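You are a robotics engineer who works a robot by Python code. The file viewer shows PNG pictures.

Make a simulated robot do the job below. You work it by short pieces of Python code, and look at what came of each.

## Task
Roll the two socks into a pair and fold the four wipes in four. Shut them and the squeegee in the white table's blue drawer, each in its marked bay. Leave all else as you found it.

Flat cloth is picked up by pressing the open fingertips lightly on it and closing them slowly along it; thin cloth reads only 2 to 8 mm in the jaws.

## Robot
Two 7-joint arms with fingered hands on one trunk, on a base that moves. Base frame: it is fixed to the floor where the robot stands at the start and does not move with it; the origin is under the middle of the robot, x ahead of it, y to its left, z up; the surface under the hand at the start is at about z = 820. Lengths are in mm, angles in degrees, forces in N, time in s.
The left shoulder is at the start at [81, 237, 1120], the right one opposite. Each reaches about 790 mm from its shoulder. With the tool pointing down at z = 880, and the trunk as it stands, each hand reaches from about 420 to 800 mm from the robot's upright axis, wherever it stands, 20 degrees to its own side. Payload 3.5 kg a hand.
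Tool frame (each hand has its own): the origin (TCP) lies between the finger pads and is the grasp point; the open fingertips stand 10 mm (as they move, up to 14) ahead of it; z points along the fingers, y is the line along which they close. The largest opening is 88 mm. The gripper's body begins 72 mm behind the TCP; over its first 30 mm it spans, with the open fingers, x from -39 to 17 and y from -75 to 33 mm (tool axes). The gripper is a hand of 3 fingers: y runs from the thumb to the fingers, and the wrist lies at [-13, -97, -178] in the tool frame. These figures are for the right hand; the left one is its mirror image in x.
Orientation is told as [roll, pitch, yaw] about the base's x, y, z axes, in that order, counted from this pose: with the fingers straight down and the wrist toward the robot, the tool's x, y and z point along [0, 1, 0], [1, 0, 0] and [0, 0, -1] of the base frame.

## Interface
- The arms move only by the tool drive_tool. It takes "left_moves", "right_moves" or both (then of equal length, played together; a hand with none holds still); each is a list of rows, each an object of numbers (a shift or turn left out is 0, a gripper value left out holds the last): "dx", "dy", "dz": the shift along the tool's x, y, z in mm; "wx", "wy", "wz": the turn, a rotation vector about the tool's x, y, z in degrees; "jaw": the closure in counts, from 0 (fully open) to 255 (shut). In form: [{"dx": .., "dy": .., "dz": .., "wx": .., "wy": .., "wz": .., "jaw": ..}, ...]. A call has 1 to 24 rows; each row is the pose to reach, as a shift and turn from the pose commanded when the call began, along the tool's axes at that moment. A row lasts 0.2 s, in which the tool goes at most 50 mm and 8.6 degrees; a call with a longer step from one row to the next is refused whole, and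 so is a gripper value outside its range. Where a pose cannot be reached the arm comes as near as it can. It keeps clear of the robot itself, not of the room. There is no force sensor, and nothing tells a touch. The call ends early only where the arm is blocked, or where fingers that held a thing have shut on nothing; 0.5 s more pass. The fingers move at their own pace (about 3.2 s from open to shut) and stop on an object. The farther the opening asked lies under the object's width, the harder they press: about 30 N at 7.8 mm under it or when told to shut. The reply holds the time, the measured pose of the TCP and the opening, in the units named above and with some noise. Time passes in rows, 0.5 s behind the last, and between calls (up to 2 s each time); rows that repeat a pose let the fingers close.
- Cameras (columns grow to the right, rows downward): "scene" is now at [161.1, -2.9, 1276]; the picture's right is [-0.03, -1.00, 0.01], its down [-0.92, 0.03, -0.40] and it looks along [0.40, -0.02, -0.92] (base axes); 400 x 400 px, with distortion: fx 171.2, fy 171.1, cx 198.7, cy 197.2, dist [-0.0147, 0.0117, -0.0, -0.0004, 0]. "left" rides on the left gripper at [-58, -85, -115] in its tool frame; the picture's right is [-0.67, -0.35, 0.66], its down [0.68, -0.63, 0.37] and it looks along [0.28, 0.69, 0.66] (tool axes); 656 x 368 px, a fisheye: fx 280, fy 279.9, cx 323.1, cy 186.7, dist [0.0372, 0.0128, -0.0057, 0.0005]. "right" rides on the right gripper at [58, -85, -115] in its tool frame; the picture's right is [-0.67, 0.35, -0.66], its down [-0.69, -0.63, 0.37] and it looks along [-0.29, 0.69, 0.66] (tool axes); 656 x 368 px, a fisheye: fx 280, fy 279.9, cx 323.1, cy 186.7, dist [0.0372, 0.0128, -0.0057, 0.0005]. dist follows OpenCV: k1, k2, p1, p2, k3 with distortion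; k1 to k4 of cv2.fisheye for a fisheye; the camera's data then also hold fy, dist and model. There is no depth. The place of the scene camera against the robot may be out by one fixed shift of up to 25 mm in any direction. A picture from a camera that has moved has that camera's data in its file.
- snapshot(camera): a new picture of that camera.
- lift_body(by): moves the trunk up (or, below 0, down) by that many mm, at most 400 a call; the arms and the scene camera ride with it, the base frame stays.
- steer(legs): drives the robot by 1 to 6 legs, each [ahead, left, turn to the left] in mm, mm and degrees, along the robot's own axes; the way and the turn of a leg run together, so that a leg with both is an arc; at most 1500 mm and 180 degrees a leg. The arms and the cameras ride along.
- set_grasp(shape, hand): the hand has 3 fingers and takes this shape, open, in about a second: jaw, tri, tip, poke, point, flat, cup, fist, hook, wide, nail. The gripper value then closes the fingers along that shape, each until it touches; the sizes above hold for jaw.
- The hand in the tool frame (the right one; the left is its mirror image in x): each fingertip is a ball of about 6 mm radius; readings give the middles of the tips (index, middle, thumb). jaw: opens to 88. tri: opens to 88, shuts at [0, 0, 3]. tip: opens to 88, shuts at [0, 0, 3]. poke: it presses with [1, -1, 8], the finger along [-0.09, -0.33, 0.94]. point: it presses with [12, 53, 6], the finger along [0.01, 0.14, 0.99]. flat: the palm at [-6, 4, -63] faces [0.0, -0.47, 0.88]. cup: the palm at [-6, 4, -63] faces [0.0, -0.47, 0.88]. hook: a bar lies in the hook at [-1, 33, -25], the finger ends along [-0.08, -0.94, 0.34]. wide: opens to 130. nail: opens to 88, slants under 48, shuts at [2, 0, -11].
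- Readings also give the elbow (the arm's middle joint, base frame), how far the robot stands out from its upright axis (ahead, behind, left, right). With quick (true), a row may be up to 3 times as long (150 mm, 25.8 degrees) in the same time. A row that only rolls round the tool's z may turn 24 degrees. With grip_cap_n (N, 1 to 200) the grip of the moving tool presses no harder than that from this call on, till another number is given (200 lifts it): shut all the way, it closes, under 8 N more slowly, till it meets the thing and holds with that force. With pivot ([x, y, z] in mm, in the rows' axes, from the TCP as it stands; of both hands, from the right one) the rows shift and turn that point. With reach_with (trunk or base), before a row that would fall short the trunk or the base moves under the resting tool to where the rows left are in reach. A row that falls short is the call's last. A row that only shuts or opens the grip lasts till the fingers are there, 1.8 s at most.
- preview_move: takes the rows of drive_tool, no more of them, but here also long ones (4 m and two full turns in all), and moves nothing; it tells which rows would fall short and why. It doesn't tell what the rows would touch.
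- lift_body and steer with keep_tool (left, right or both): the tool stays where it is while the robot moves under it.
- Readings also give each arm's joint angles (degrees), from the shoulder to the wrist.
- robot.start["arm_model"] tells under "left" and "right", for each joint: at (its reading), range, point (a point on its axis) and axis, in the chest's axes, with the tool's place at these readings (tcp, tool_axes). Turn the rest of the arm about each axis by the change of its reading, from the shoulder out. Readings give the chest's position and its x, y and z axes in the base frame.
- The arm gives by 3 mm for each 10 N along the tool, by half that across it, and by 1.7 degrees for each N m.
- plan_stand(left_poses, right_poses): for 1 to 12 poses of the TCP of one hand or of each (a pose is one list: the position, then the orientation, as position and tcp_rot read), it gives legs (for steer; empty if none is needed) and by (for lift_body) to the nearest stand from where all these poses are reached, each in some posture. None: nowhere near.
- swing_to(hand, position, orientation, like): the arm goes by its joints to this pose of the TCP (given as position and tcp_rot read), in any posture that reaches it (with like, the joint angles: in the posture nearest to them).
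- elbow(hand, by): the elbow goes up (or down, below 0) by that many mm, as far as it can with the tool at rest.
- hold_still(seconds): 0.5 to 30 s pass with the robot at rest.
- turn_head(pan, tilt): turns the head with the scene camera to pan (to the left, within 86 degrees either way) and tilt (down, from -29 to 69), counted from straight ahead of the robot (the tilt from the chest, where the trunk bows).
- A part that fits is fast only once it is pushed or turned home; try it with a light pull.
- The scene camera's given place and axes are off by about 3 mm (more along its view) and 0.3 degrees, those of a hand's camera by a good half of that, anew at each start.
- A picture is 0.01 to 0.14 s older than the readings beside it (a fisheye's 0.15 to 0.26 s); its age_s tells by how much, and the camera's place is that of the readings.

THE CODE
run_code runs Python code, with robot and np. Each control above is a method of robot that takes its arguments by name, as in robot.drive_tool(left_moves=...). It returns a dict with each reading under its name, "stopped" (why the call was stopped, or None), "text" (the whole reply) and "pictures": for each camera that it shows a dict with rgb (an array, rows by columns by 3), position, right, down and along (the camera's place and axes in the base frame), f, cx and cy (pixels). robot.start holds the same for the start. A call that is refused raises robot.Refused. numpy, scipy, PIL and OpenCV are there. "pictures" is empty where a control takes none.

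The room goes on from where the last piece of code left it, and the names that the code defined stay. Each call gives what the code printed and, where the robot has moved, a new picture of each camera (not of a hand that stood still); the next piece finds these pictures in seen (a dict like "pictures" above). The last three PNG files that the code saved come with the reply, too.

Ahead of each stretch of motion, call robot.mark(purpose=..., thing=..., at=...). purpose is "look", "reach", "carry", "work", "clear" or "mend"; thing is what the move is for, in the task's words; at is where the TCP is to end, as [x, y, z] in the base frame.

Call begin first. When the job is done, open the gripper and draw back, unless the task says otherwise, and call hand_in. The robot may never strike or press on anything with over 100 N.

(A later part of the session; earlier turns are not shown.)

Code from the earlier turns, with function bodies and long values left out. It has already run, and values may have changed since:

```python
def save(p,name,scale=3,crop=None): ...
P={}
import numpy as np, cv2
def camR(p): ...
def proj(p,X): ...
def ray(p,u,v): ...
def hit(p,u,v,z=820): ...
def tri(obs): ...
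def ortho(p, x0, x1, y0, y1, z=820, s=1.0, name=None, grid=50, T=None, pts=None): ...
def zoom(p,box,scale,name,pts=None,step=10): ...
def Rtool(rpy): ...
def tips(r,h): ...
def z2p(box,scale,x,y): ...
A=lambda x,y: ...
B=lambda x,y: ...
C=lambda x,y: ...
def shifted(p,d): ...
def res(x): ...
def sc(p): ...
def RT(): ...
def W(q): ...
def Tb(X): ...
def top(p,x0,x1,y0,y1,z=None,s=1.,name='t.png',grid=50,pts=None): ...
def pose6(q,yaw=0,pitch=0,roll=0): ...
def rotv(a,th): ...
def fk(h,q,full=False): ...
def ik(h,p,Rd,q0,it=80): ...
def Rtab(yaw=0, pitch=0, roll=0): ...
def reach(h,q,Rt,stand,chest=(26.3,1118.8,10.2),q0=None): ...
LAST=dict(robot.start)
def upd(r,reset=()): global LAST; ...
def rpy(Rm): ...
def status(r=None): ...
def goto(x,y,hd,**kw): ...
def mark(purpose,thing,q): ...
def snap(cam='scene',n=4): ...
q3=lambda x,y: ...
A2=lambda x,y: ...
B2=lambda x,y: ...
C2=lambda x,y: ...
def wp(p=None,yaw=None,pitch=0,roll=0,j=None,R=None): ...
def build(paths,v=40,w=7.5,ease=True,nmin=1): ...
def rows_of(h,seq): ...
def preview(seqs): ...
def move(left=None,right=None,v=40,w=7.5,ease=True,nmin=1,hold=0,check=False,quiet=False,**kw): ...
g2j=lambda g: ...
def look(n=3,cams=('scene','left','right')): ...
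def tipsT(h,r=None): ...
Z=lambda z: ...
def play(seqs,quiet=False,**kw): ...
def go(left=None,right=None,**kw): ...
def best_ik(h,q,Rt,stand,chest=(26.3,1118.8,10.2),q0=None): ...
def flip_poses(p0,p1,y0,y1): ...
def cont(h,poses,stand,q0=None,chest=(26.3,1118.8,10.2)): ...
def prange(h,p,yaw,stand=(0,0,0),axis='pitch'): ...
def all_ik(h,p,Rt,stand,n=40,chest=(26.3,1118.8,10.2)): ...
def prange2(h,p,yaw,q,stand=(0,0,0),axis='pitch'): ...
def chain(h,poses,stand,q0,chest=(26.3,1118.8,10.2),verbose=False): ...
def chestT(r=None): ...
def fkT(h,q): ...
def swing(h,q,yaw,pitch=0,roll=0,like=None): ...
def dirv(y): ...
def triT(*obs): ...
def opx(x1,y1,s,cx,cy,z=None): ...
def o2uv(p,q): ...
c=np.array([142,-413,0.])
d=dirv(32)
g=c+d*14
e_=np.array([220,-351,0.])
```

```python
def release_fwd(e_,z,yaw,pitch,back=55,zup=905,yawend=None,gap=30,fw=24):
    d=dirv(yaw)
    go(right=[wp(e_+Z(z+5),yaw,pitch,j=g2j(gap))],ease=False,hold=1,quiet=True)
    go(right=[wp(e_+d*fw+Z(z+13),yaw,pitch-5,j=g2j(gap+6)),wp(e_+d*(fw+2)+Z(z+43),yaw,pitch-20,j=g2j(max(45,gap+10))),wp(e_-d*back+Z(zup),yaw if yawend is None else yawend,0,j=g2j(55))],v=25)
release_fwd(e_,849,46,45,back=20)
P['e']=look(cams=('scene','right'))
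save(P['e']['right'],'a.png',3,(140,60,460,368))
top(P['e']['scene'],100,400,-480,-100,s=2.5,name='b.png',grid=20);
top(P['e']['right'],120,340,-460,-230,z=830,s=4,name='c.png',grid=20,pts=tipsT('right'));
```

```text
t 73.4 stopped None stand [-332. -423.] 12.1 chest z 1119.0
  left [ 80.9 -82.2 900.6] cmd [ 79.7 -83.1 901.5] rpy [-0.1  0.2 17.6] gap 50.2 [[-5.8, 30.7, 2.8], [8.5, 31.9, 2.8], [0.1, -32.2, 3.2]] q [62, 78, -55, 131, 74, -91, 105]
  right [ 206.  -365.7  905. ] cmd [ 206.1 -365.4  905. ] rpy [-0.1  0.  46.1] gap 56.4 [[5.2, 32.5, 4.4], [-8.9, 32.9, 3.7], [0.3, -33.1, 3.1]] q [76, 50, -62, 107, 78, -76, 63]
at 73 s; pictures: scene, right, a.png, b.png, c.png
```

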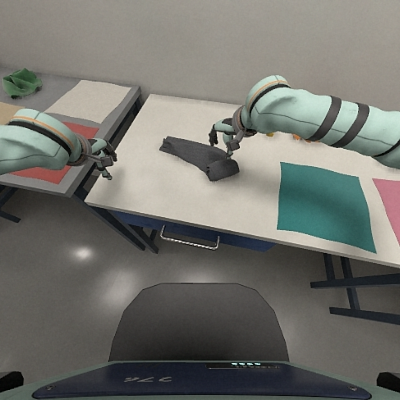

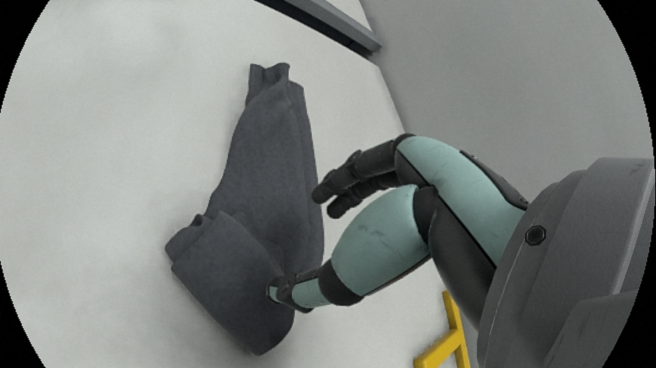

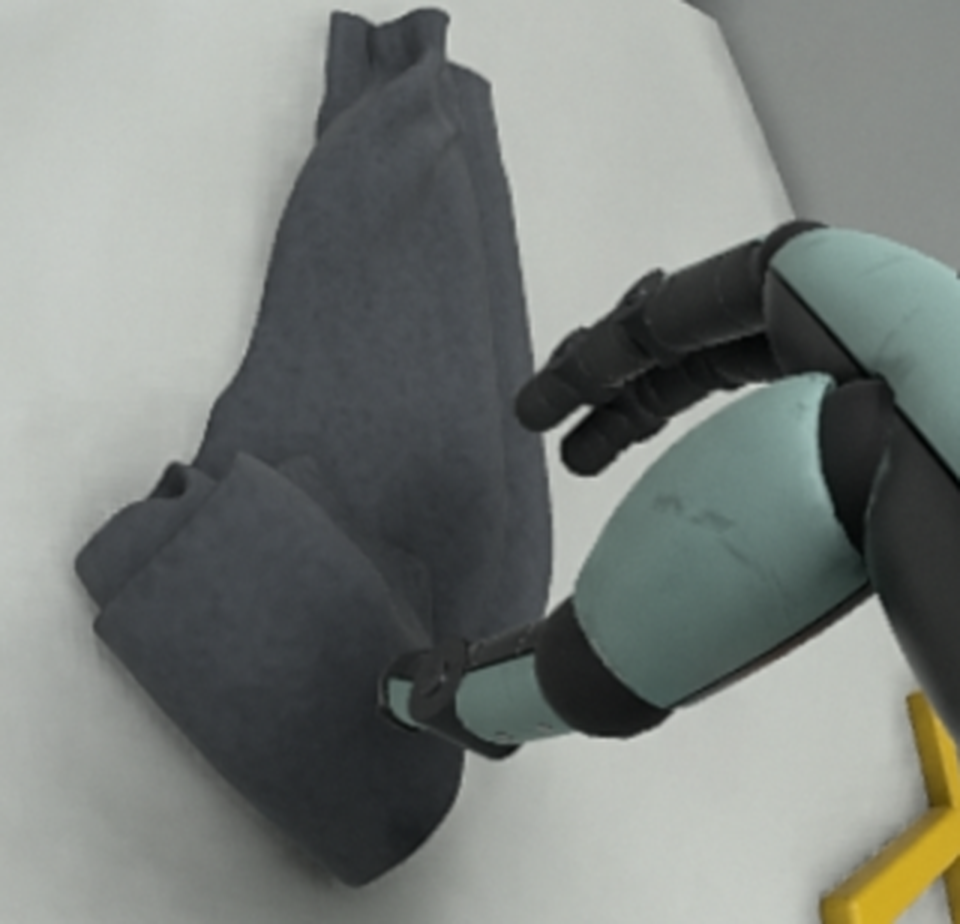

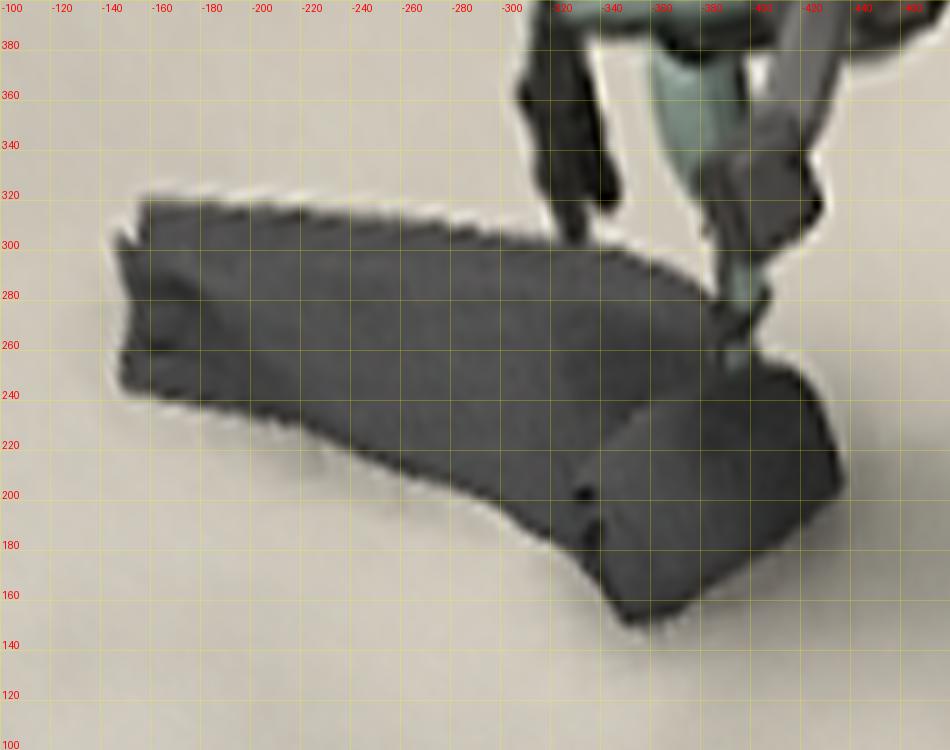

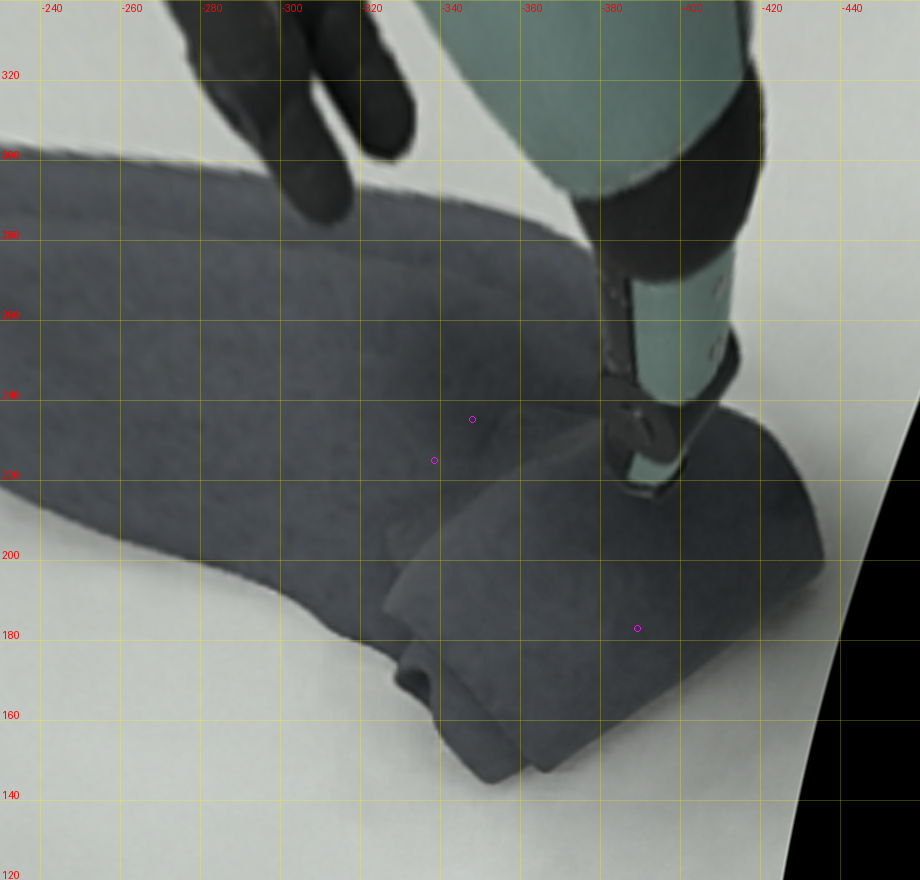

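```python
def flip_poses(p0,p1,y0,y1):
    return [([*p0,880],Rtab(y0,0)),([*p0,835],Rtab(y0,-16)),([*((np.array(p0)+p1)/2),880],Rtab((y0+y1)/2,20)),([*p1,852],Rtab(y1,45)),(np.array([*p1,870])+dirv(y1)*26,Rtab(y1,40))]
FL=[((183,-388),(243,-312),36,68),((228,-348),(255,-258),60,77),((247,-290),(268,-200),75,77),((260,-230),(280,-140),77,77)]
qn=LAST['right_joint angles']
for st in [(-260,-335,12),(-250,-320,10),(-245,-290,10),(-245,-270,5),(-245,-260,10),(-240,-230,0),(-245,-230,10)]:
    print(st,[tuple(np.round(chain('right',flip_poses(*f),st,qn)).astype(int).tolist()) for f in FL])
```

```text
(-260, -335, 12) [(0, 5), (0, 23), (0, 9), (42, 4)]
(-250, -320, 10) [(0, 4), (0, 22), (0, 24), (34, 8)]
(-245, -290, 10) [(0, 3), (0, 20), (0, 34), (15, 15)]
(-245, -270, 5) [(0, 6), (0, 24), (0, 30), (20, 12)]
(-245, -260, 10) [(0, 3), (0, 19), (0, 31), (0, 21)]
(-240, -230, 0) [(0, 9), (0, 27), (0, 30), (13, 10)]
(-245, -230, 10) [(0, 3), (0, 19), (0, 30), (0, 33)]
at 73 s; pictures: none, as the robot has not moved
```

```python
print(triT((P['start']['scene'],*q3(197,470)),(P['L'],*q3(657,568))), triT((P['start']['scene'],*q3(403,162)),(P['L'],*q3(948,414))))
mark('reach','rolled socks',[206,-365,905])
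goto(-245,-245,5,keep_tool='right'); status()
P['e']=look(cams=('scene','right'))
top(P['e']['scene'],100,400,-480,-100,s=2.5,name='b.png',grid=20);
top(P['e']['right'],120,340,-460,-230,z=830,s=4,name='c.png',grid=20,pts=tipsT('right'));
```

```text
(array([ 23.2,  75.6, 855.9]), [[0.3, 0.2], [-0.0, -0.2]]) (array([584.5,  96.6, 831.6]), [[0.3, 0.8], [0.2, -0.6]])
t 78.0 stopped None stand [-241. -244.] 5.2 chest z 1119.0
  left [206.1  40.5 900.7] cmd [206.1  40.5 900.7] rpy [ 0.   0.2 10.4] gap 50.2 [[-5.8, 30.7, 2.8], [8.5, 31.9, 2.8], [0.1, -32.2, 3.2]] q [62, 78, -55, 131, 74, -91, 105]
  right [ 205.2 -367.8  904.5] cmd [ 205.2 -367.8  904.5] rpy [ 0.1  0.  45.9] gap 56.4 [[5.2, 32.5, 4.4], [-8.9, 32.9, 3.7], [0.3, -33.1, 3.1]] q [62, 77, -56, 132, 81, -64, 52]
at 78 s; pictures: scene, left, b.png, c.png
```

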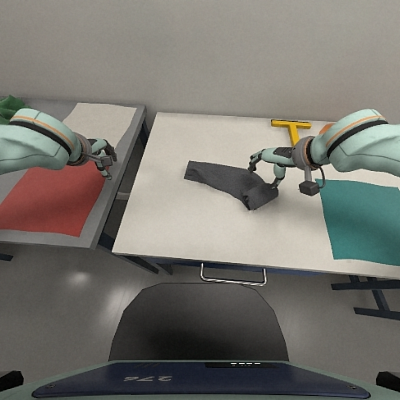

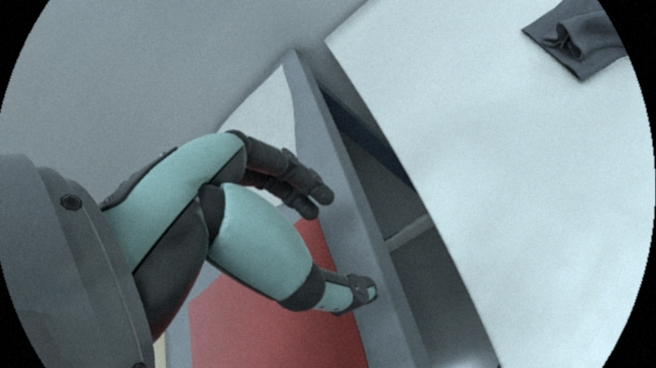

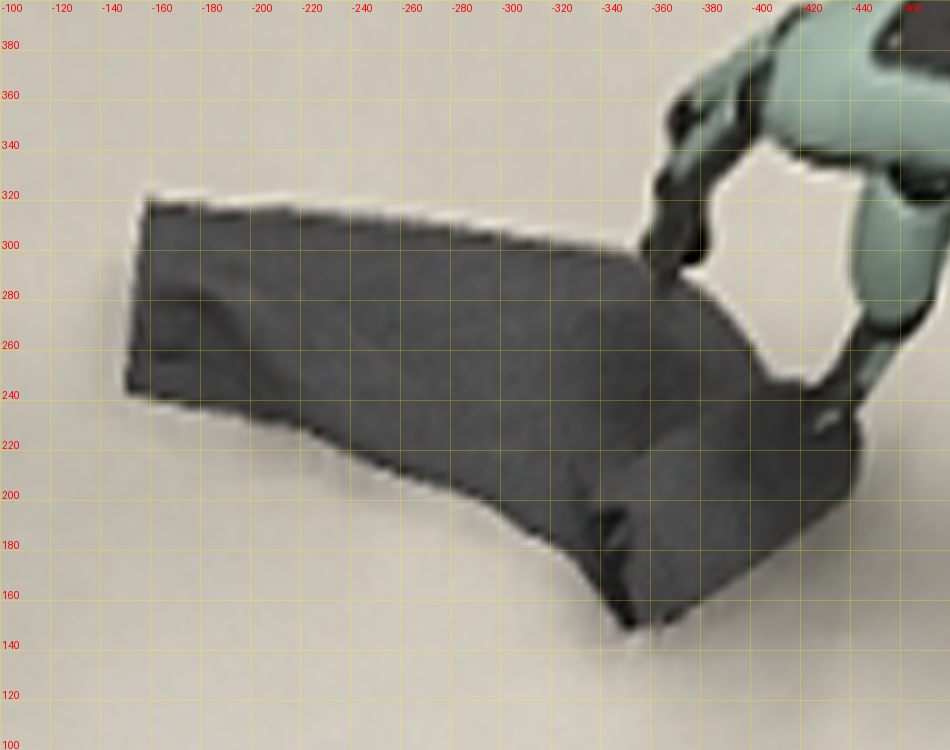

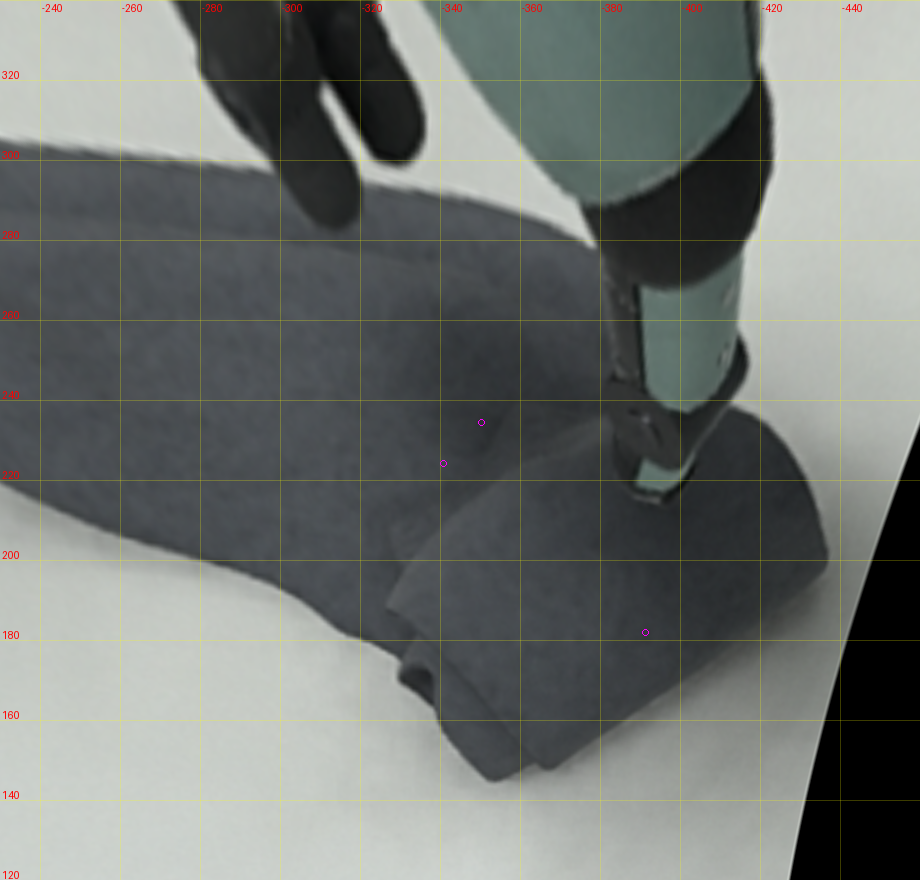

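```python
def grip_rear(c,yaw,gap=38,pitch=-14,z=832,behind=10):
    d=dirv(yaw); g=np.array([*c,0.])+d*((gap+12)/2*np.cos(np.radians(pitch))-behind)
    mark('work','roll the socks',g+Z(z))
    go(right=[wp(g-d*4+Z(872),yaw,pitch,j=g2j(gap)),wp(g+Z(z),yaw,pitch)],v=[28,14],quiet=True); print('down',np.round(Tb(LAST['right_position']),1))
    save(snap('right',2),'c.png',3,(140,60,460,368))
    go(right=[wp(g+Z(z-1),yaw,pitch,j=255)],ease=False,quiet=True); print('gap',LAST['right_finger_gap'],np.round(Tb(LAST['right_position']),1))
    return g
def views():
    P['e']=look(cams=('scene','right'))
    save(P['e']['right'],'a.png',3,(140,60,460,368))
    save(P['e']['scene'],'b.png',8,(160,120,320,240))
g=grip_rear((172,-397),38); d=dirv(38)
go(right=[wp(g+d*5+Z(858),40,0),wp(g+dirv(45)*38+Z(880),52,22)],v=15);
views()
```

```text
down [ 181.5 -388.2  835.2]
gap 10.6 [ 183.3 -387.2  834.3]
t 85.1 stopped None stand [-241. -245.] 5.2 chest z 1119.0
  left [205.6  40.8 901. ] cmd [206.1  40.5 900.7] rpy [-0.1  0.2 10.4] gap 50.2 [[-5.8, 30.7, 2.8], [8.5, 31.9, 2.8], [0.1, -32.2, 3.2]] q [62, 78, -55, 131, 74, -91, 105]
  right [ 209.7 -361.   880.7] cmd [ 210.1 -361.4  880. ] rpy [-0.2 21.8 52. ] gap 7.7 [[5.8, 9.0, 3.1], [-8.2, 10.0, 2.5], [1.6, -5.8, 0.3]] q [76, 64, -66, 117, 103, -86, 48]
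at 85 s; pictures: scene, right, c.png, a.png, b.png
```

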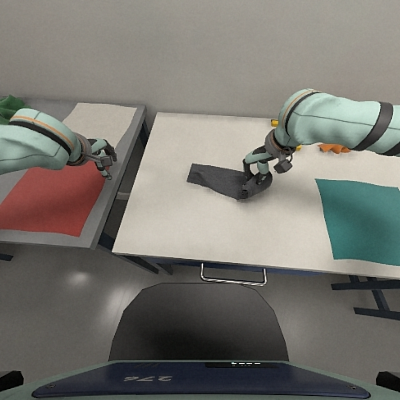

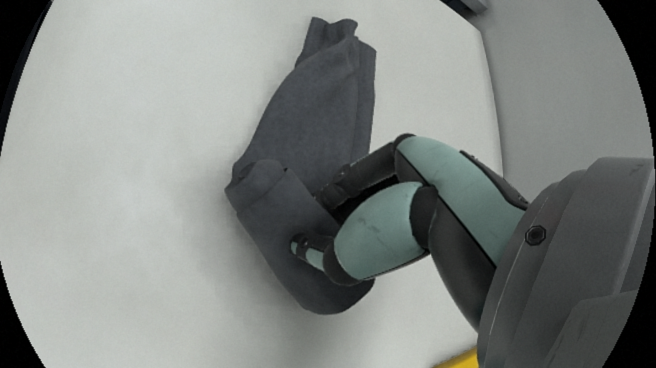

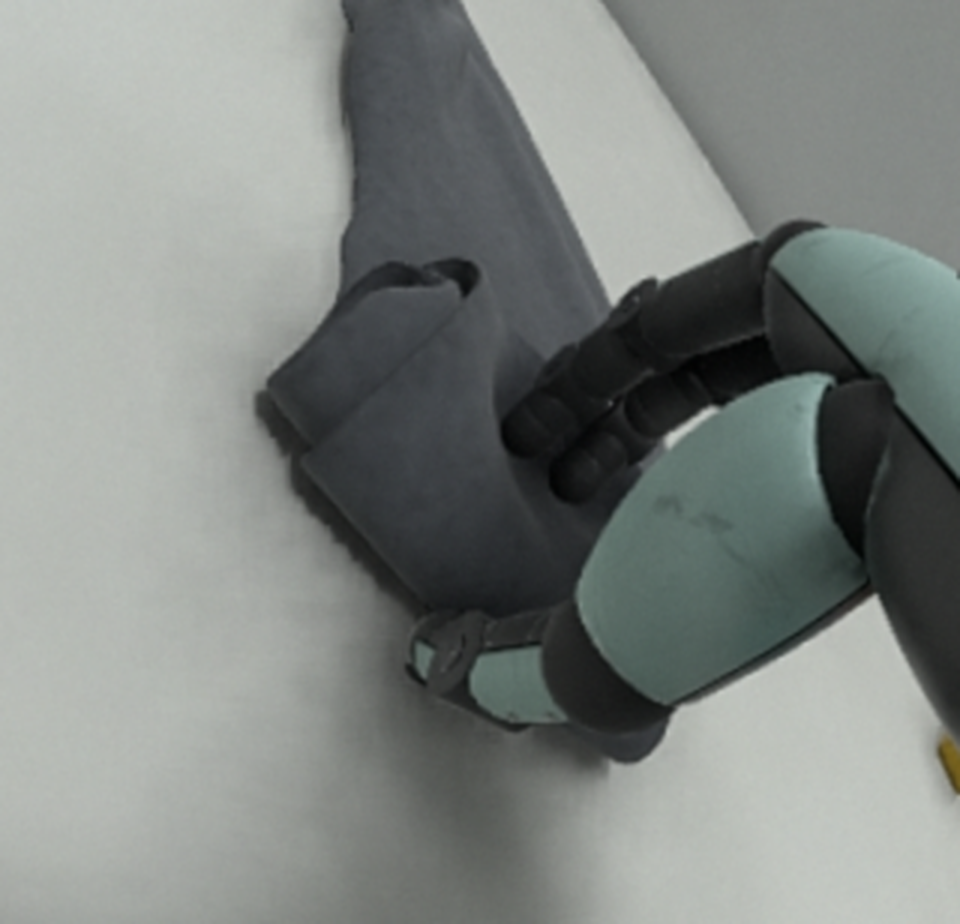

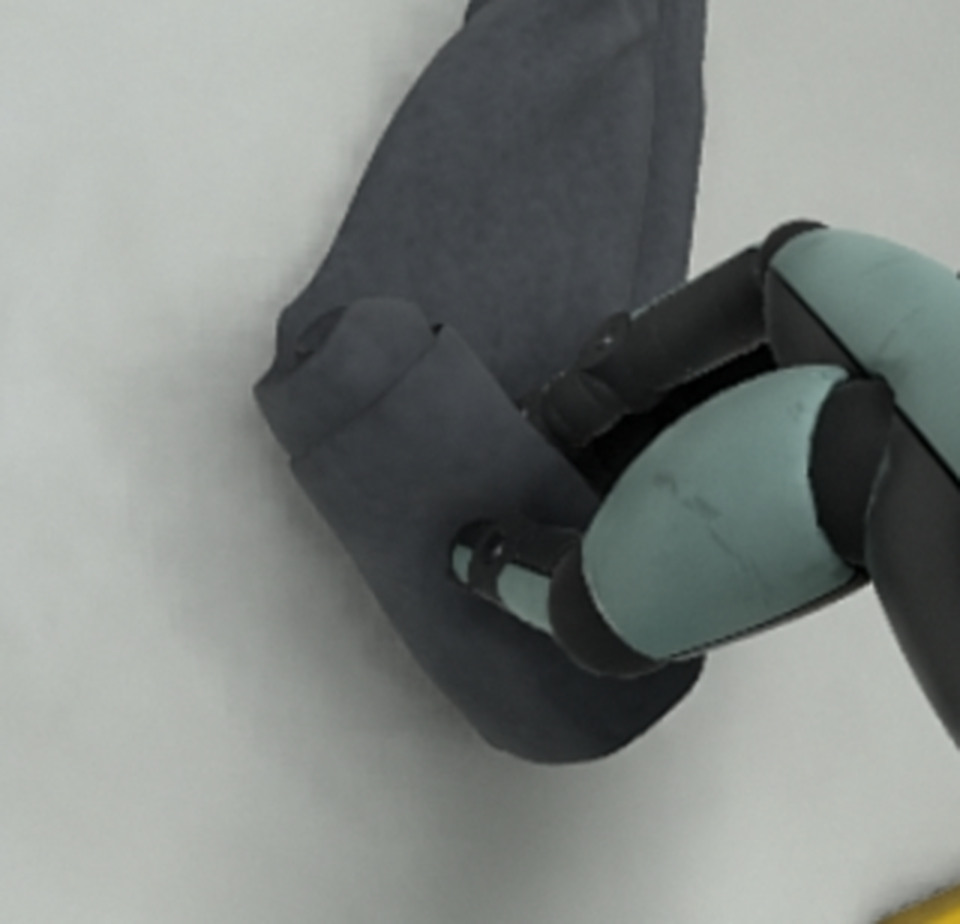

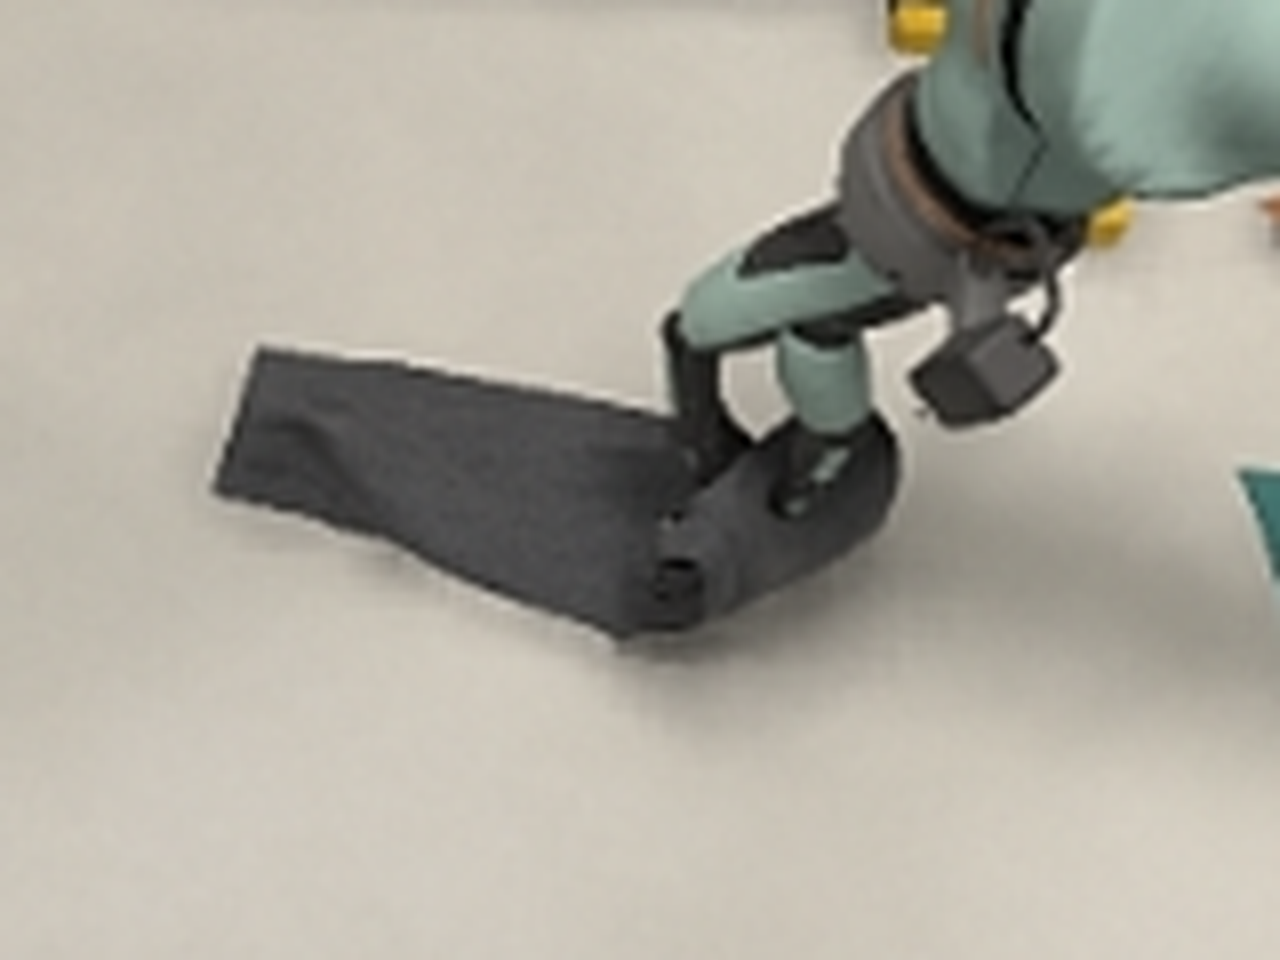

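```python
e_=np.array([234,-316,0.])
go(right=[wp([226,-334,874],64,40),wp(e_+Z(853),72,50)],v=15);
views()
```

```text
t 87.6 stopped None stand [-241. -245.] 5.2 chest z 1119.0
  left [205.6  41.5 900.7] cmd [206.1  40.5 900.7] rpy [-0.1  0.2 10.4] gap 50.2 [[-5.8, 30.7, 2.8], [8.5, 31.9, 2.8], [0.1, -32.2, 3.2]] q [62, 78, -55, 131, 74, -91, 105]
  right [ 235.  -314.9  852.7] cmd [ 234. -316.  853.] rpy [ 0.1 50.  72. ] gap 5.3 [[4.6, 8.7, 3.1], [-9.7, 7.8, 2.4], [2.3, -7.0, 1.3]] q [90, 36, -81, 86, 123, -112, 38]
at 88 s; pictures: scene, right, a.png, b.png
```

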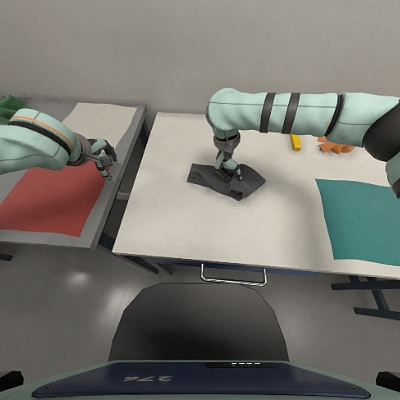

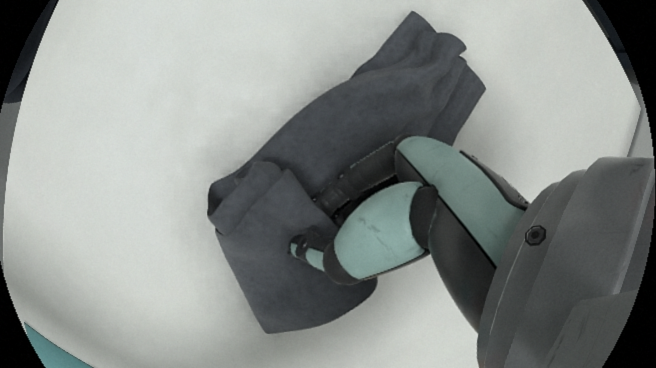

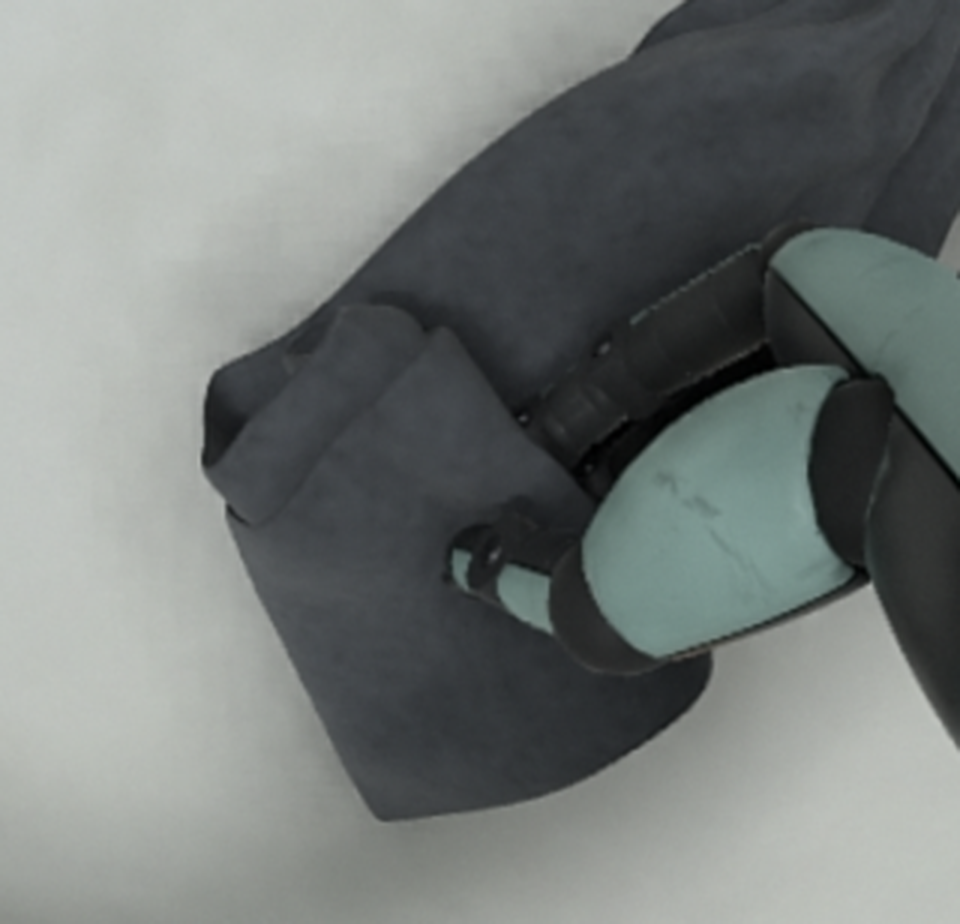

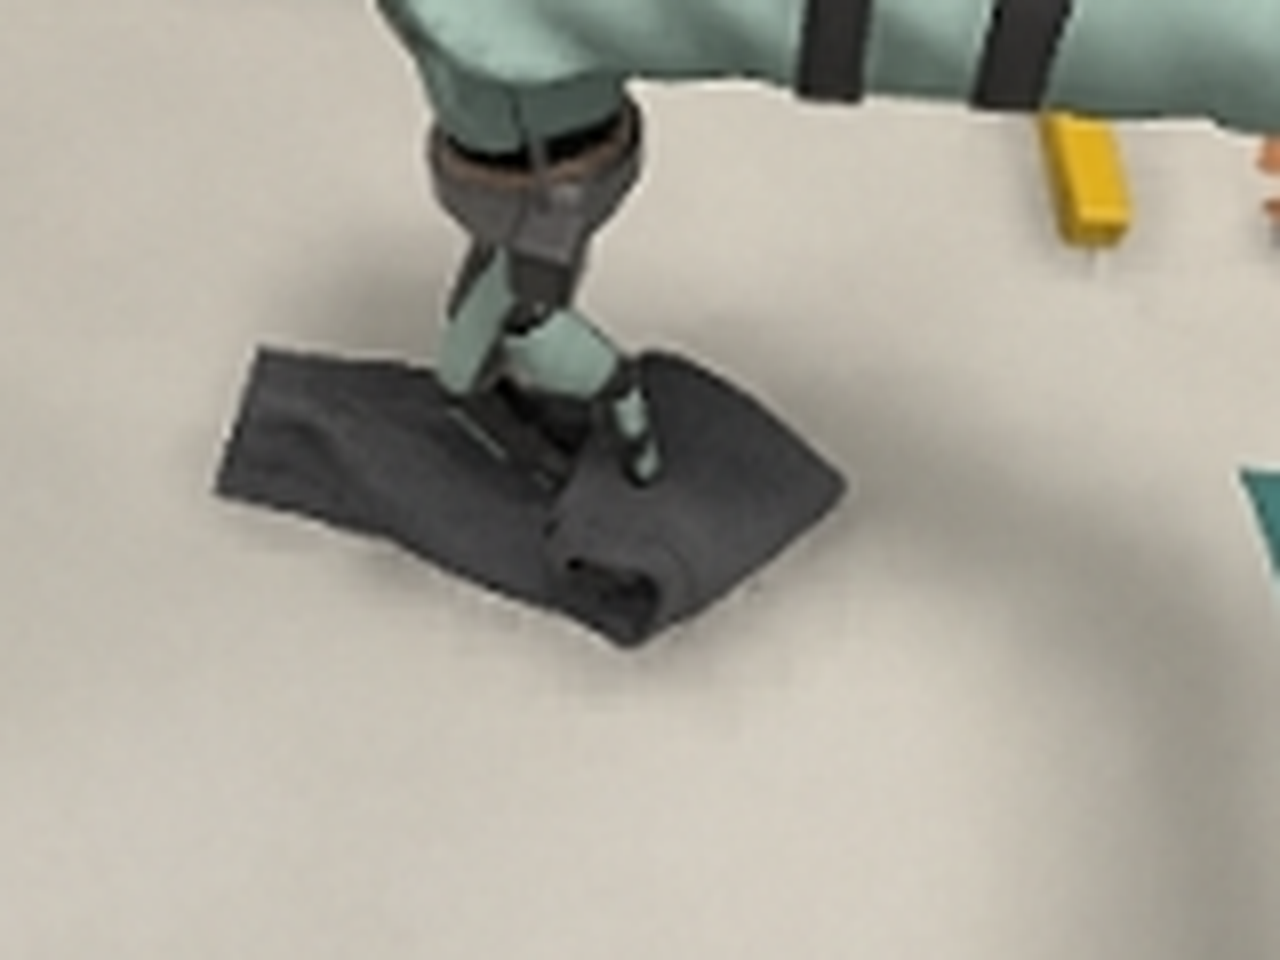

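```python
release_fwd(e_,853,72,50,back=25,yawend=62,zup=910,gap=32,fw=28)
P['e']=look(cams=('scene','right'))
def rollviews(x0=140,x1=340,y0=-440,y1=-120):
    save(P['e']['right'],'a.png',3,(140,30,480,368))
    top(P['e']['scene'],x0,x1,y0,y1,z=832,s=3,name='b.png',grid=20);
    top(P['e']['right'],x0,x1,y0,y1,z=832,s=3,name='c.png',grid=20,pts=tipsT('right'));
rollviews()
```

```text
t 93.8 stopped None stand [-241. -245.] 5.2 chest z 1119.0
  left [206.   40.9 900.7] cmd [206.1  40.5 900.7] rpy [-0.1  0.2 10.4] gap 50.2 [[-5.8, 30.7, 2.8], [8.5, 31.9, 2.8], [0.1, -32.2, 3.2]] q [62, 78, -55, 131, 74, -91, 105]
  right [ 226.8 -339.1  909.3] cmd [ 226.3 -339.8  910. ] rpy [ 0.  -0.2 62. ] gap 55.2 [[4.4, 33.6, 4.0], [-9.4, 32.9, 3.5], [0.3, -34.6, 3.4]] q [62, 68, -50, 122, 95, -67, 27]
at 94 s; pictures: scene, right, a.png, b.png, c.png
```

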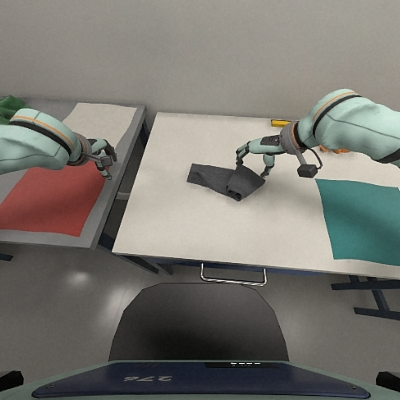

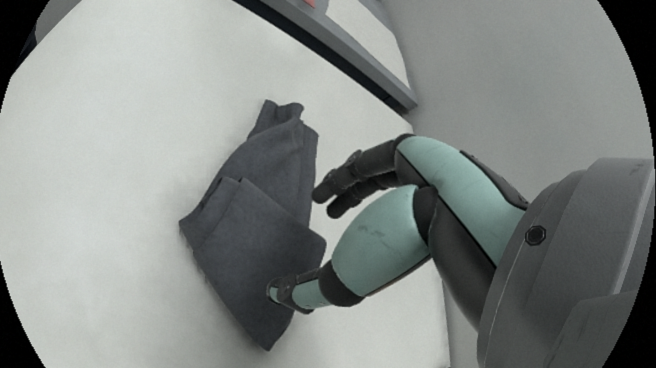

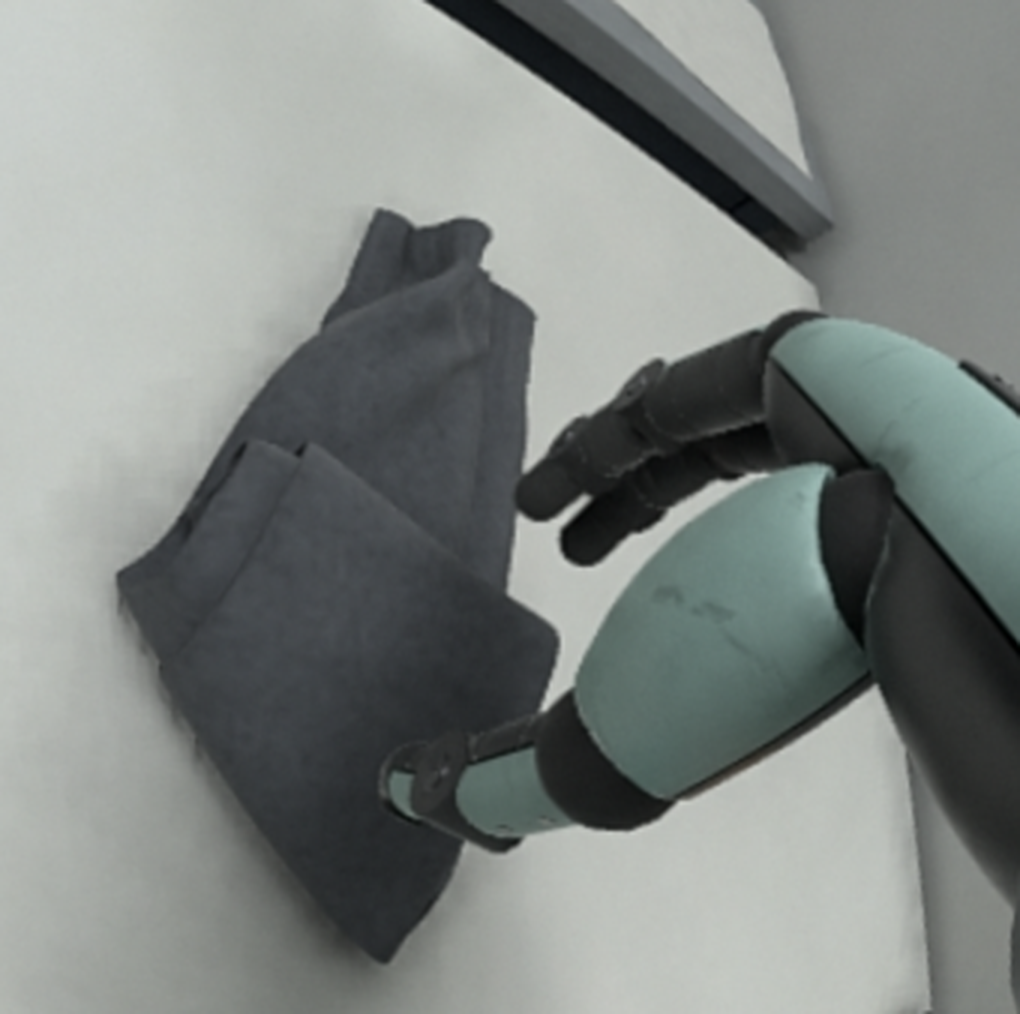

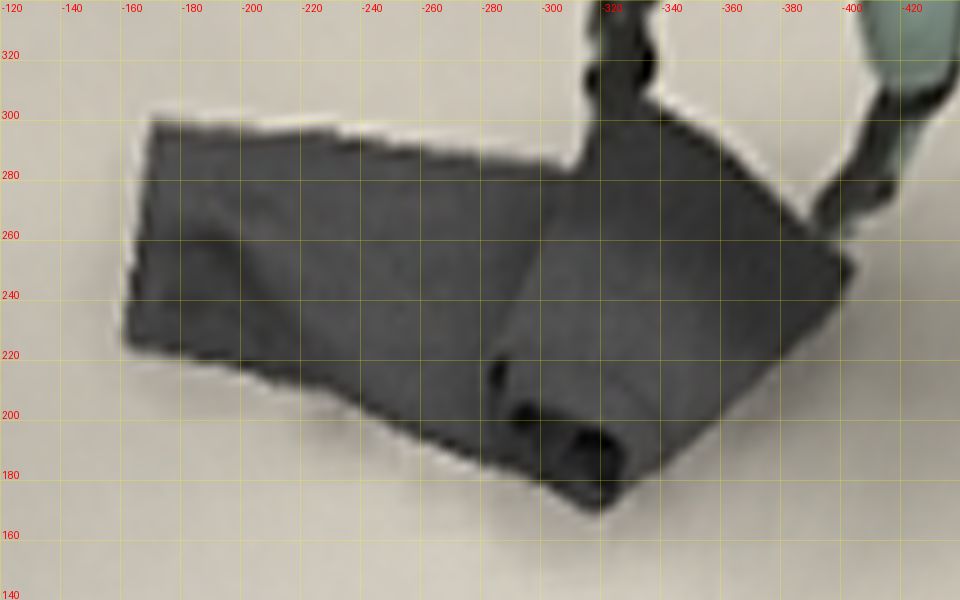

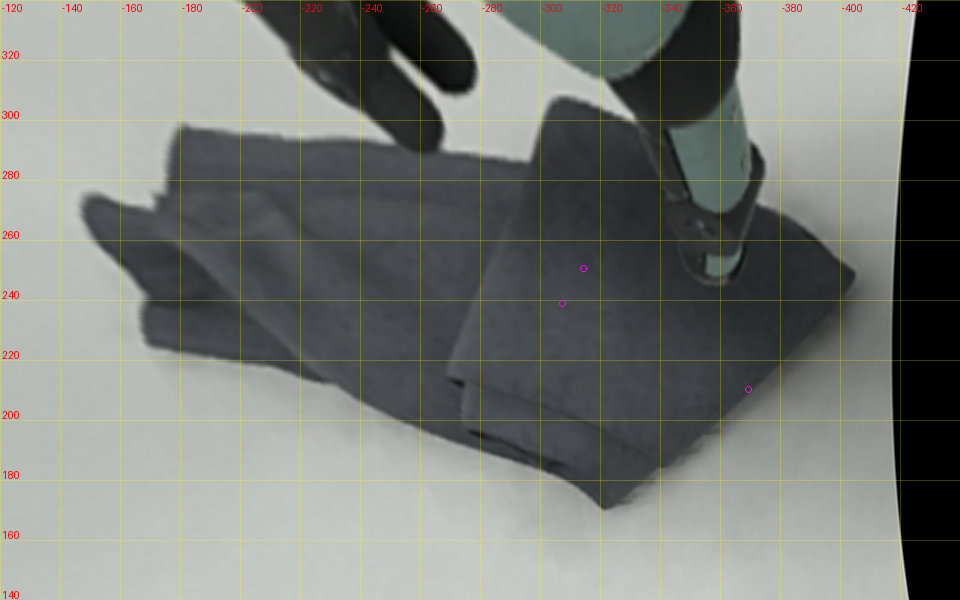

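```python
g=grip_rear((221,-375),66,gap=58,pitch=-12,z=834); d=dirv(66); print(g)
go(right=[wp(g+d*3+Z(860),67,0),wp(g+dirv(72)*34+Z(882),72,24)],v=15);
views()
```

```text
down [ 231.2 -352.9  836.3]
gap 14.6 [ 231.5 -351.7  835.8]
[ 230.85733007 -352.86007416    0.        ]
t 102.3 stopped None stand [-241. -245.] 5.2 chest z 1119.0
  left [205.6  41.  900.9] cmd [206.1  40.5 900.7] rpy [-0.1  0.2 10.4] gap 50.2 [[-5.8, 30.7, 2.8], [8.5, 31.9, 2.8], [0.1, -32.2, 3.2]] q [62, 78, -55, 131, 74, -91, 105]
  right [ 241.8 -320.   881.8] cmd [ 241.4 -320.5  882. ] rpy [-0.3 24.1 71.9] gap 9.4 [[5.5, 11.5, 3.5], [-8.1, 11.5, 2.0], [1.8, -9.9, 2.5]] q [80, 52, -66, 103, 110, -92, 27]
at 103 s; pictures: scene, right, c.png, a.png, b.png
```

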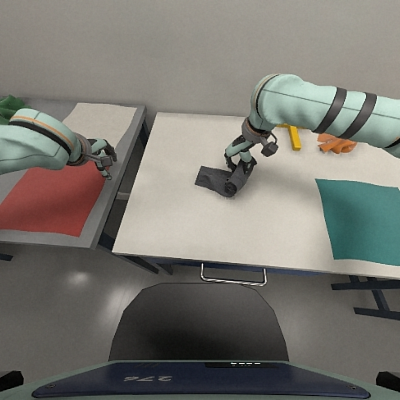

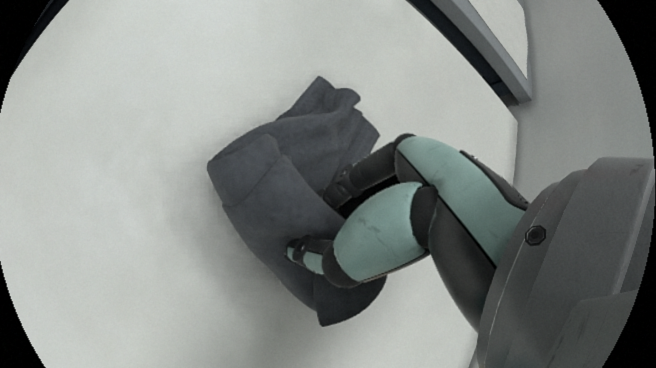

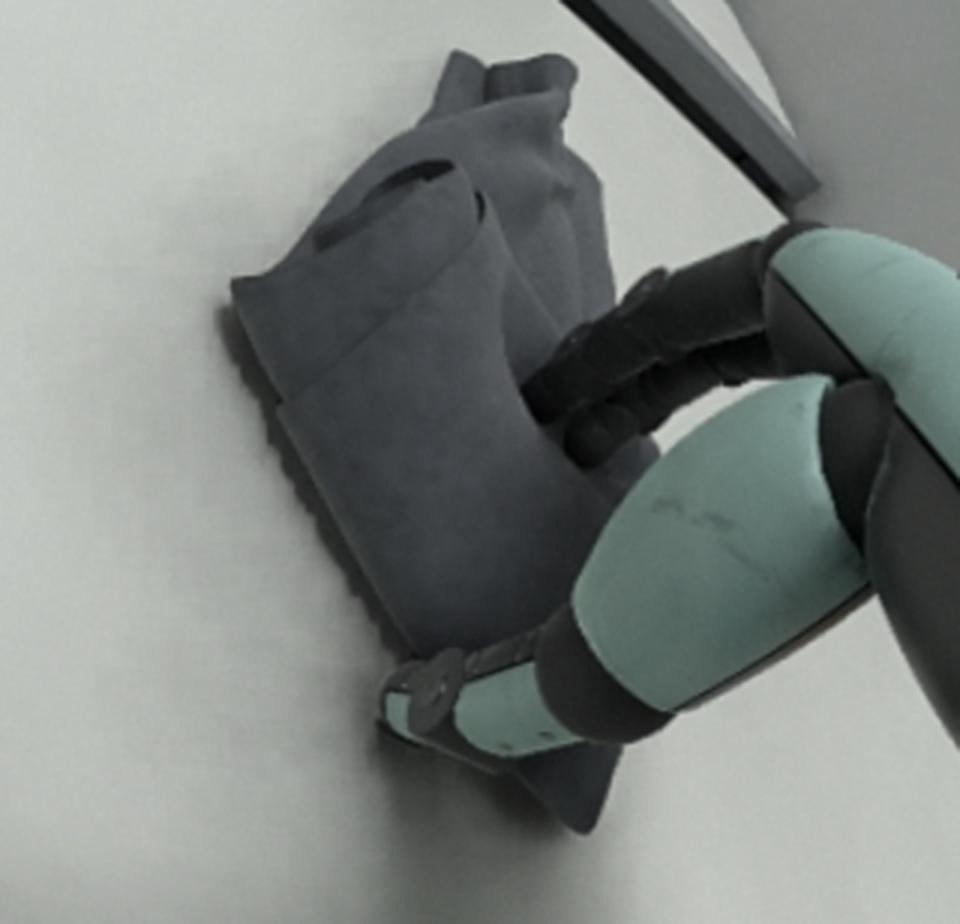

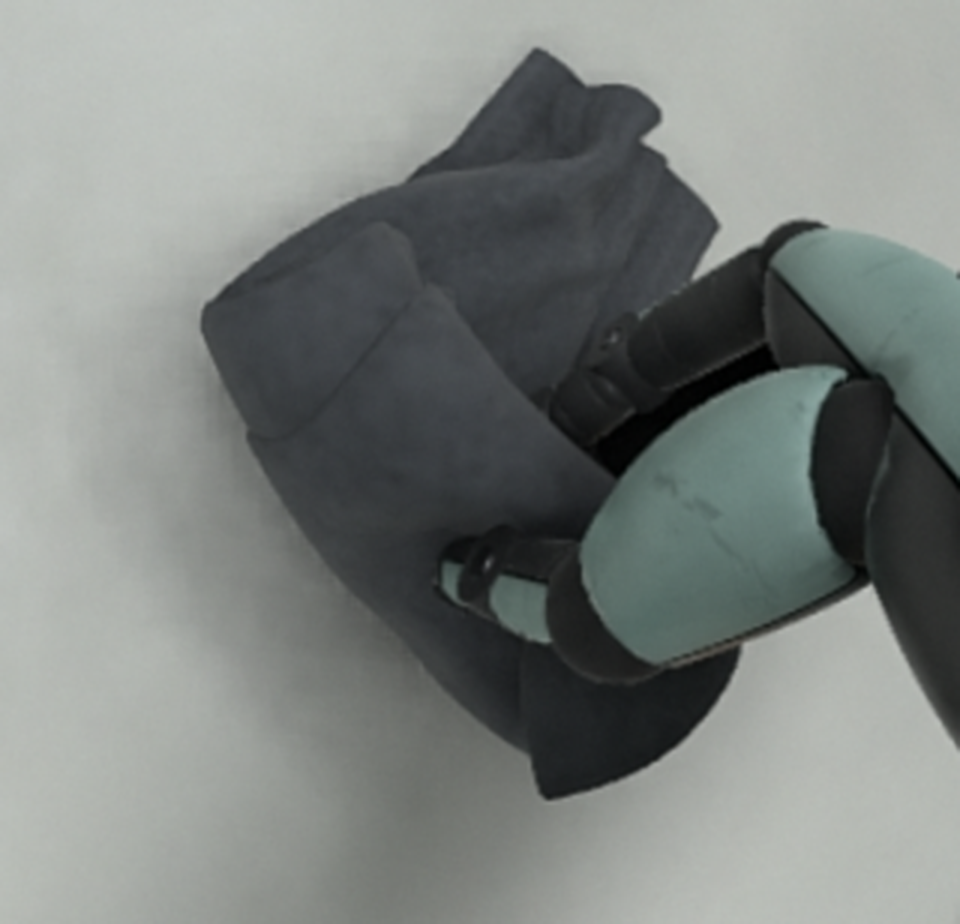

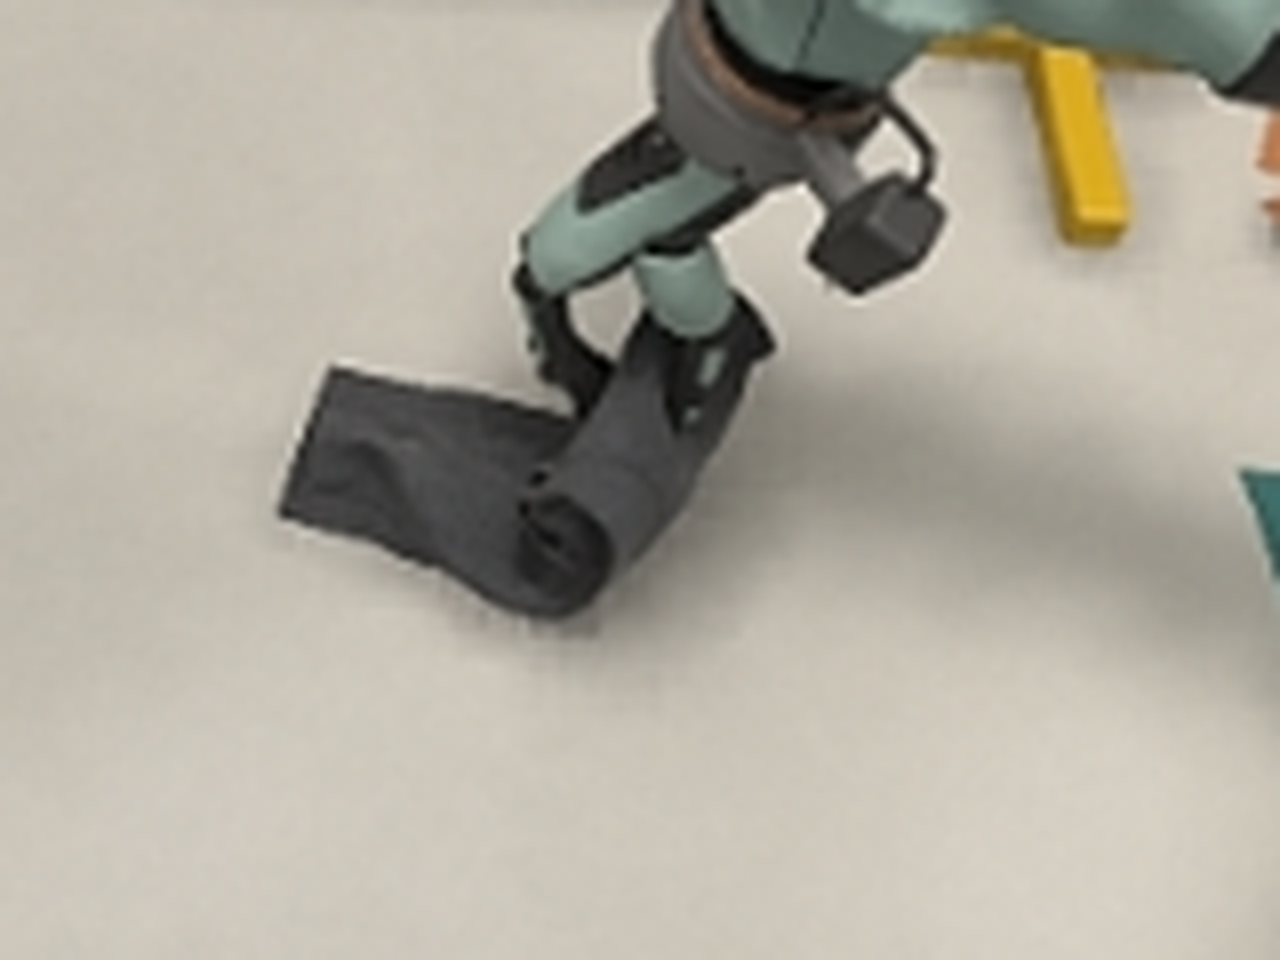

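```python
e_=np.array([247,-272,0.])
go(right=[wp([245,-290,876],75,42),wp(e_+Z(856),76,54)],v=15);
views()
```

```text
t 104.7 stopped None stand [-241. -245.] 5.2 chest z 1119.0
  left [205.6  41.5 900.7] cmd [206.1  40.5 900.7] rpy [-0.1  0.2 10.4] gap 50.2 [[-5.8, 30.7, 2.8], [8.5, 31.9, 2.8], [0.1, -32.2, 3.2]] q [62, 78, -55, 131, 74, -91, 106]
  right [ 247.5 -270.1  855.6] cmd [ 247. -272.  856.] rpy [ 0.  54.1 76. ] gap 7.2 [[4.7, 8.7, 2.9], [-8.3, 9.3, 1.9], [2.0, -11.0, 3.1]] q [94, 25, -85, 72, 127, -116, 34]
at 107 s; pictures: scene, right, a.png, b.png
```

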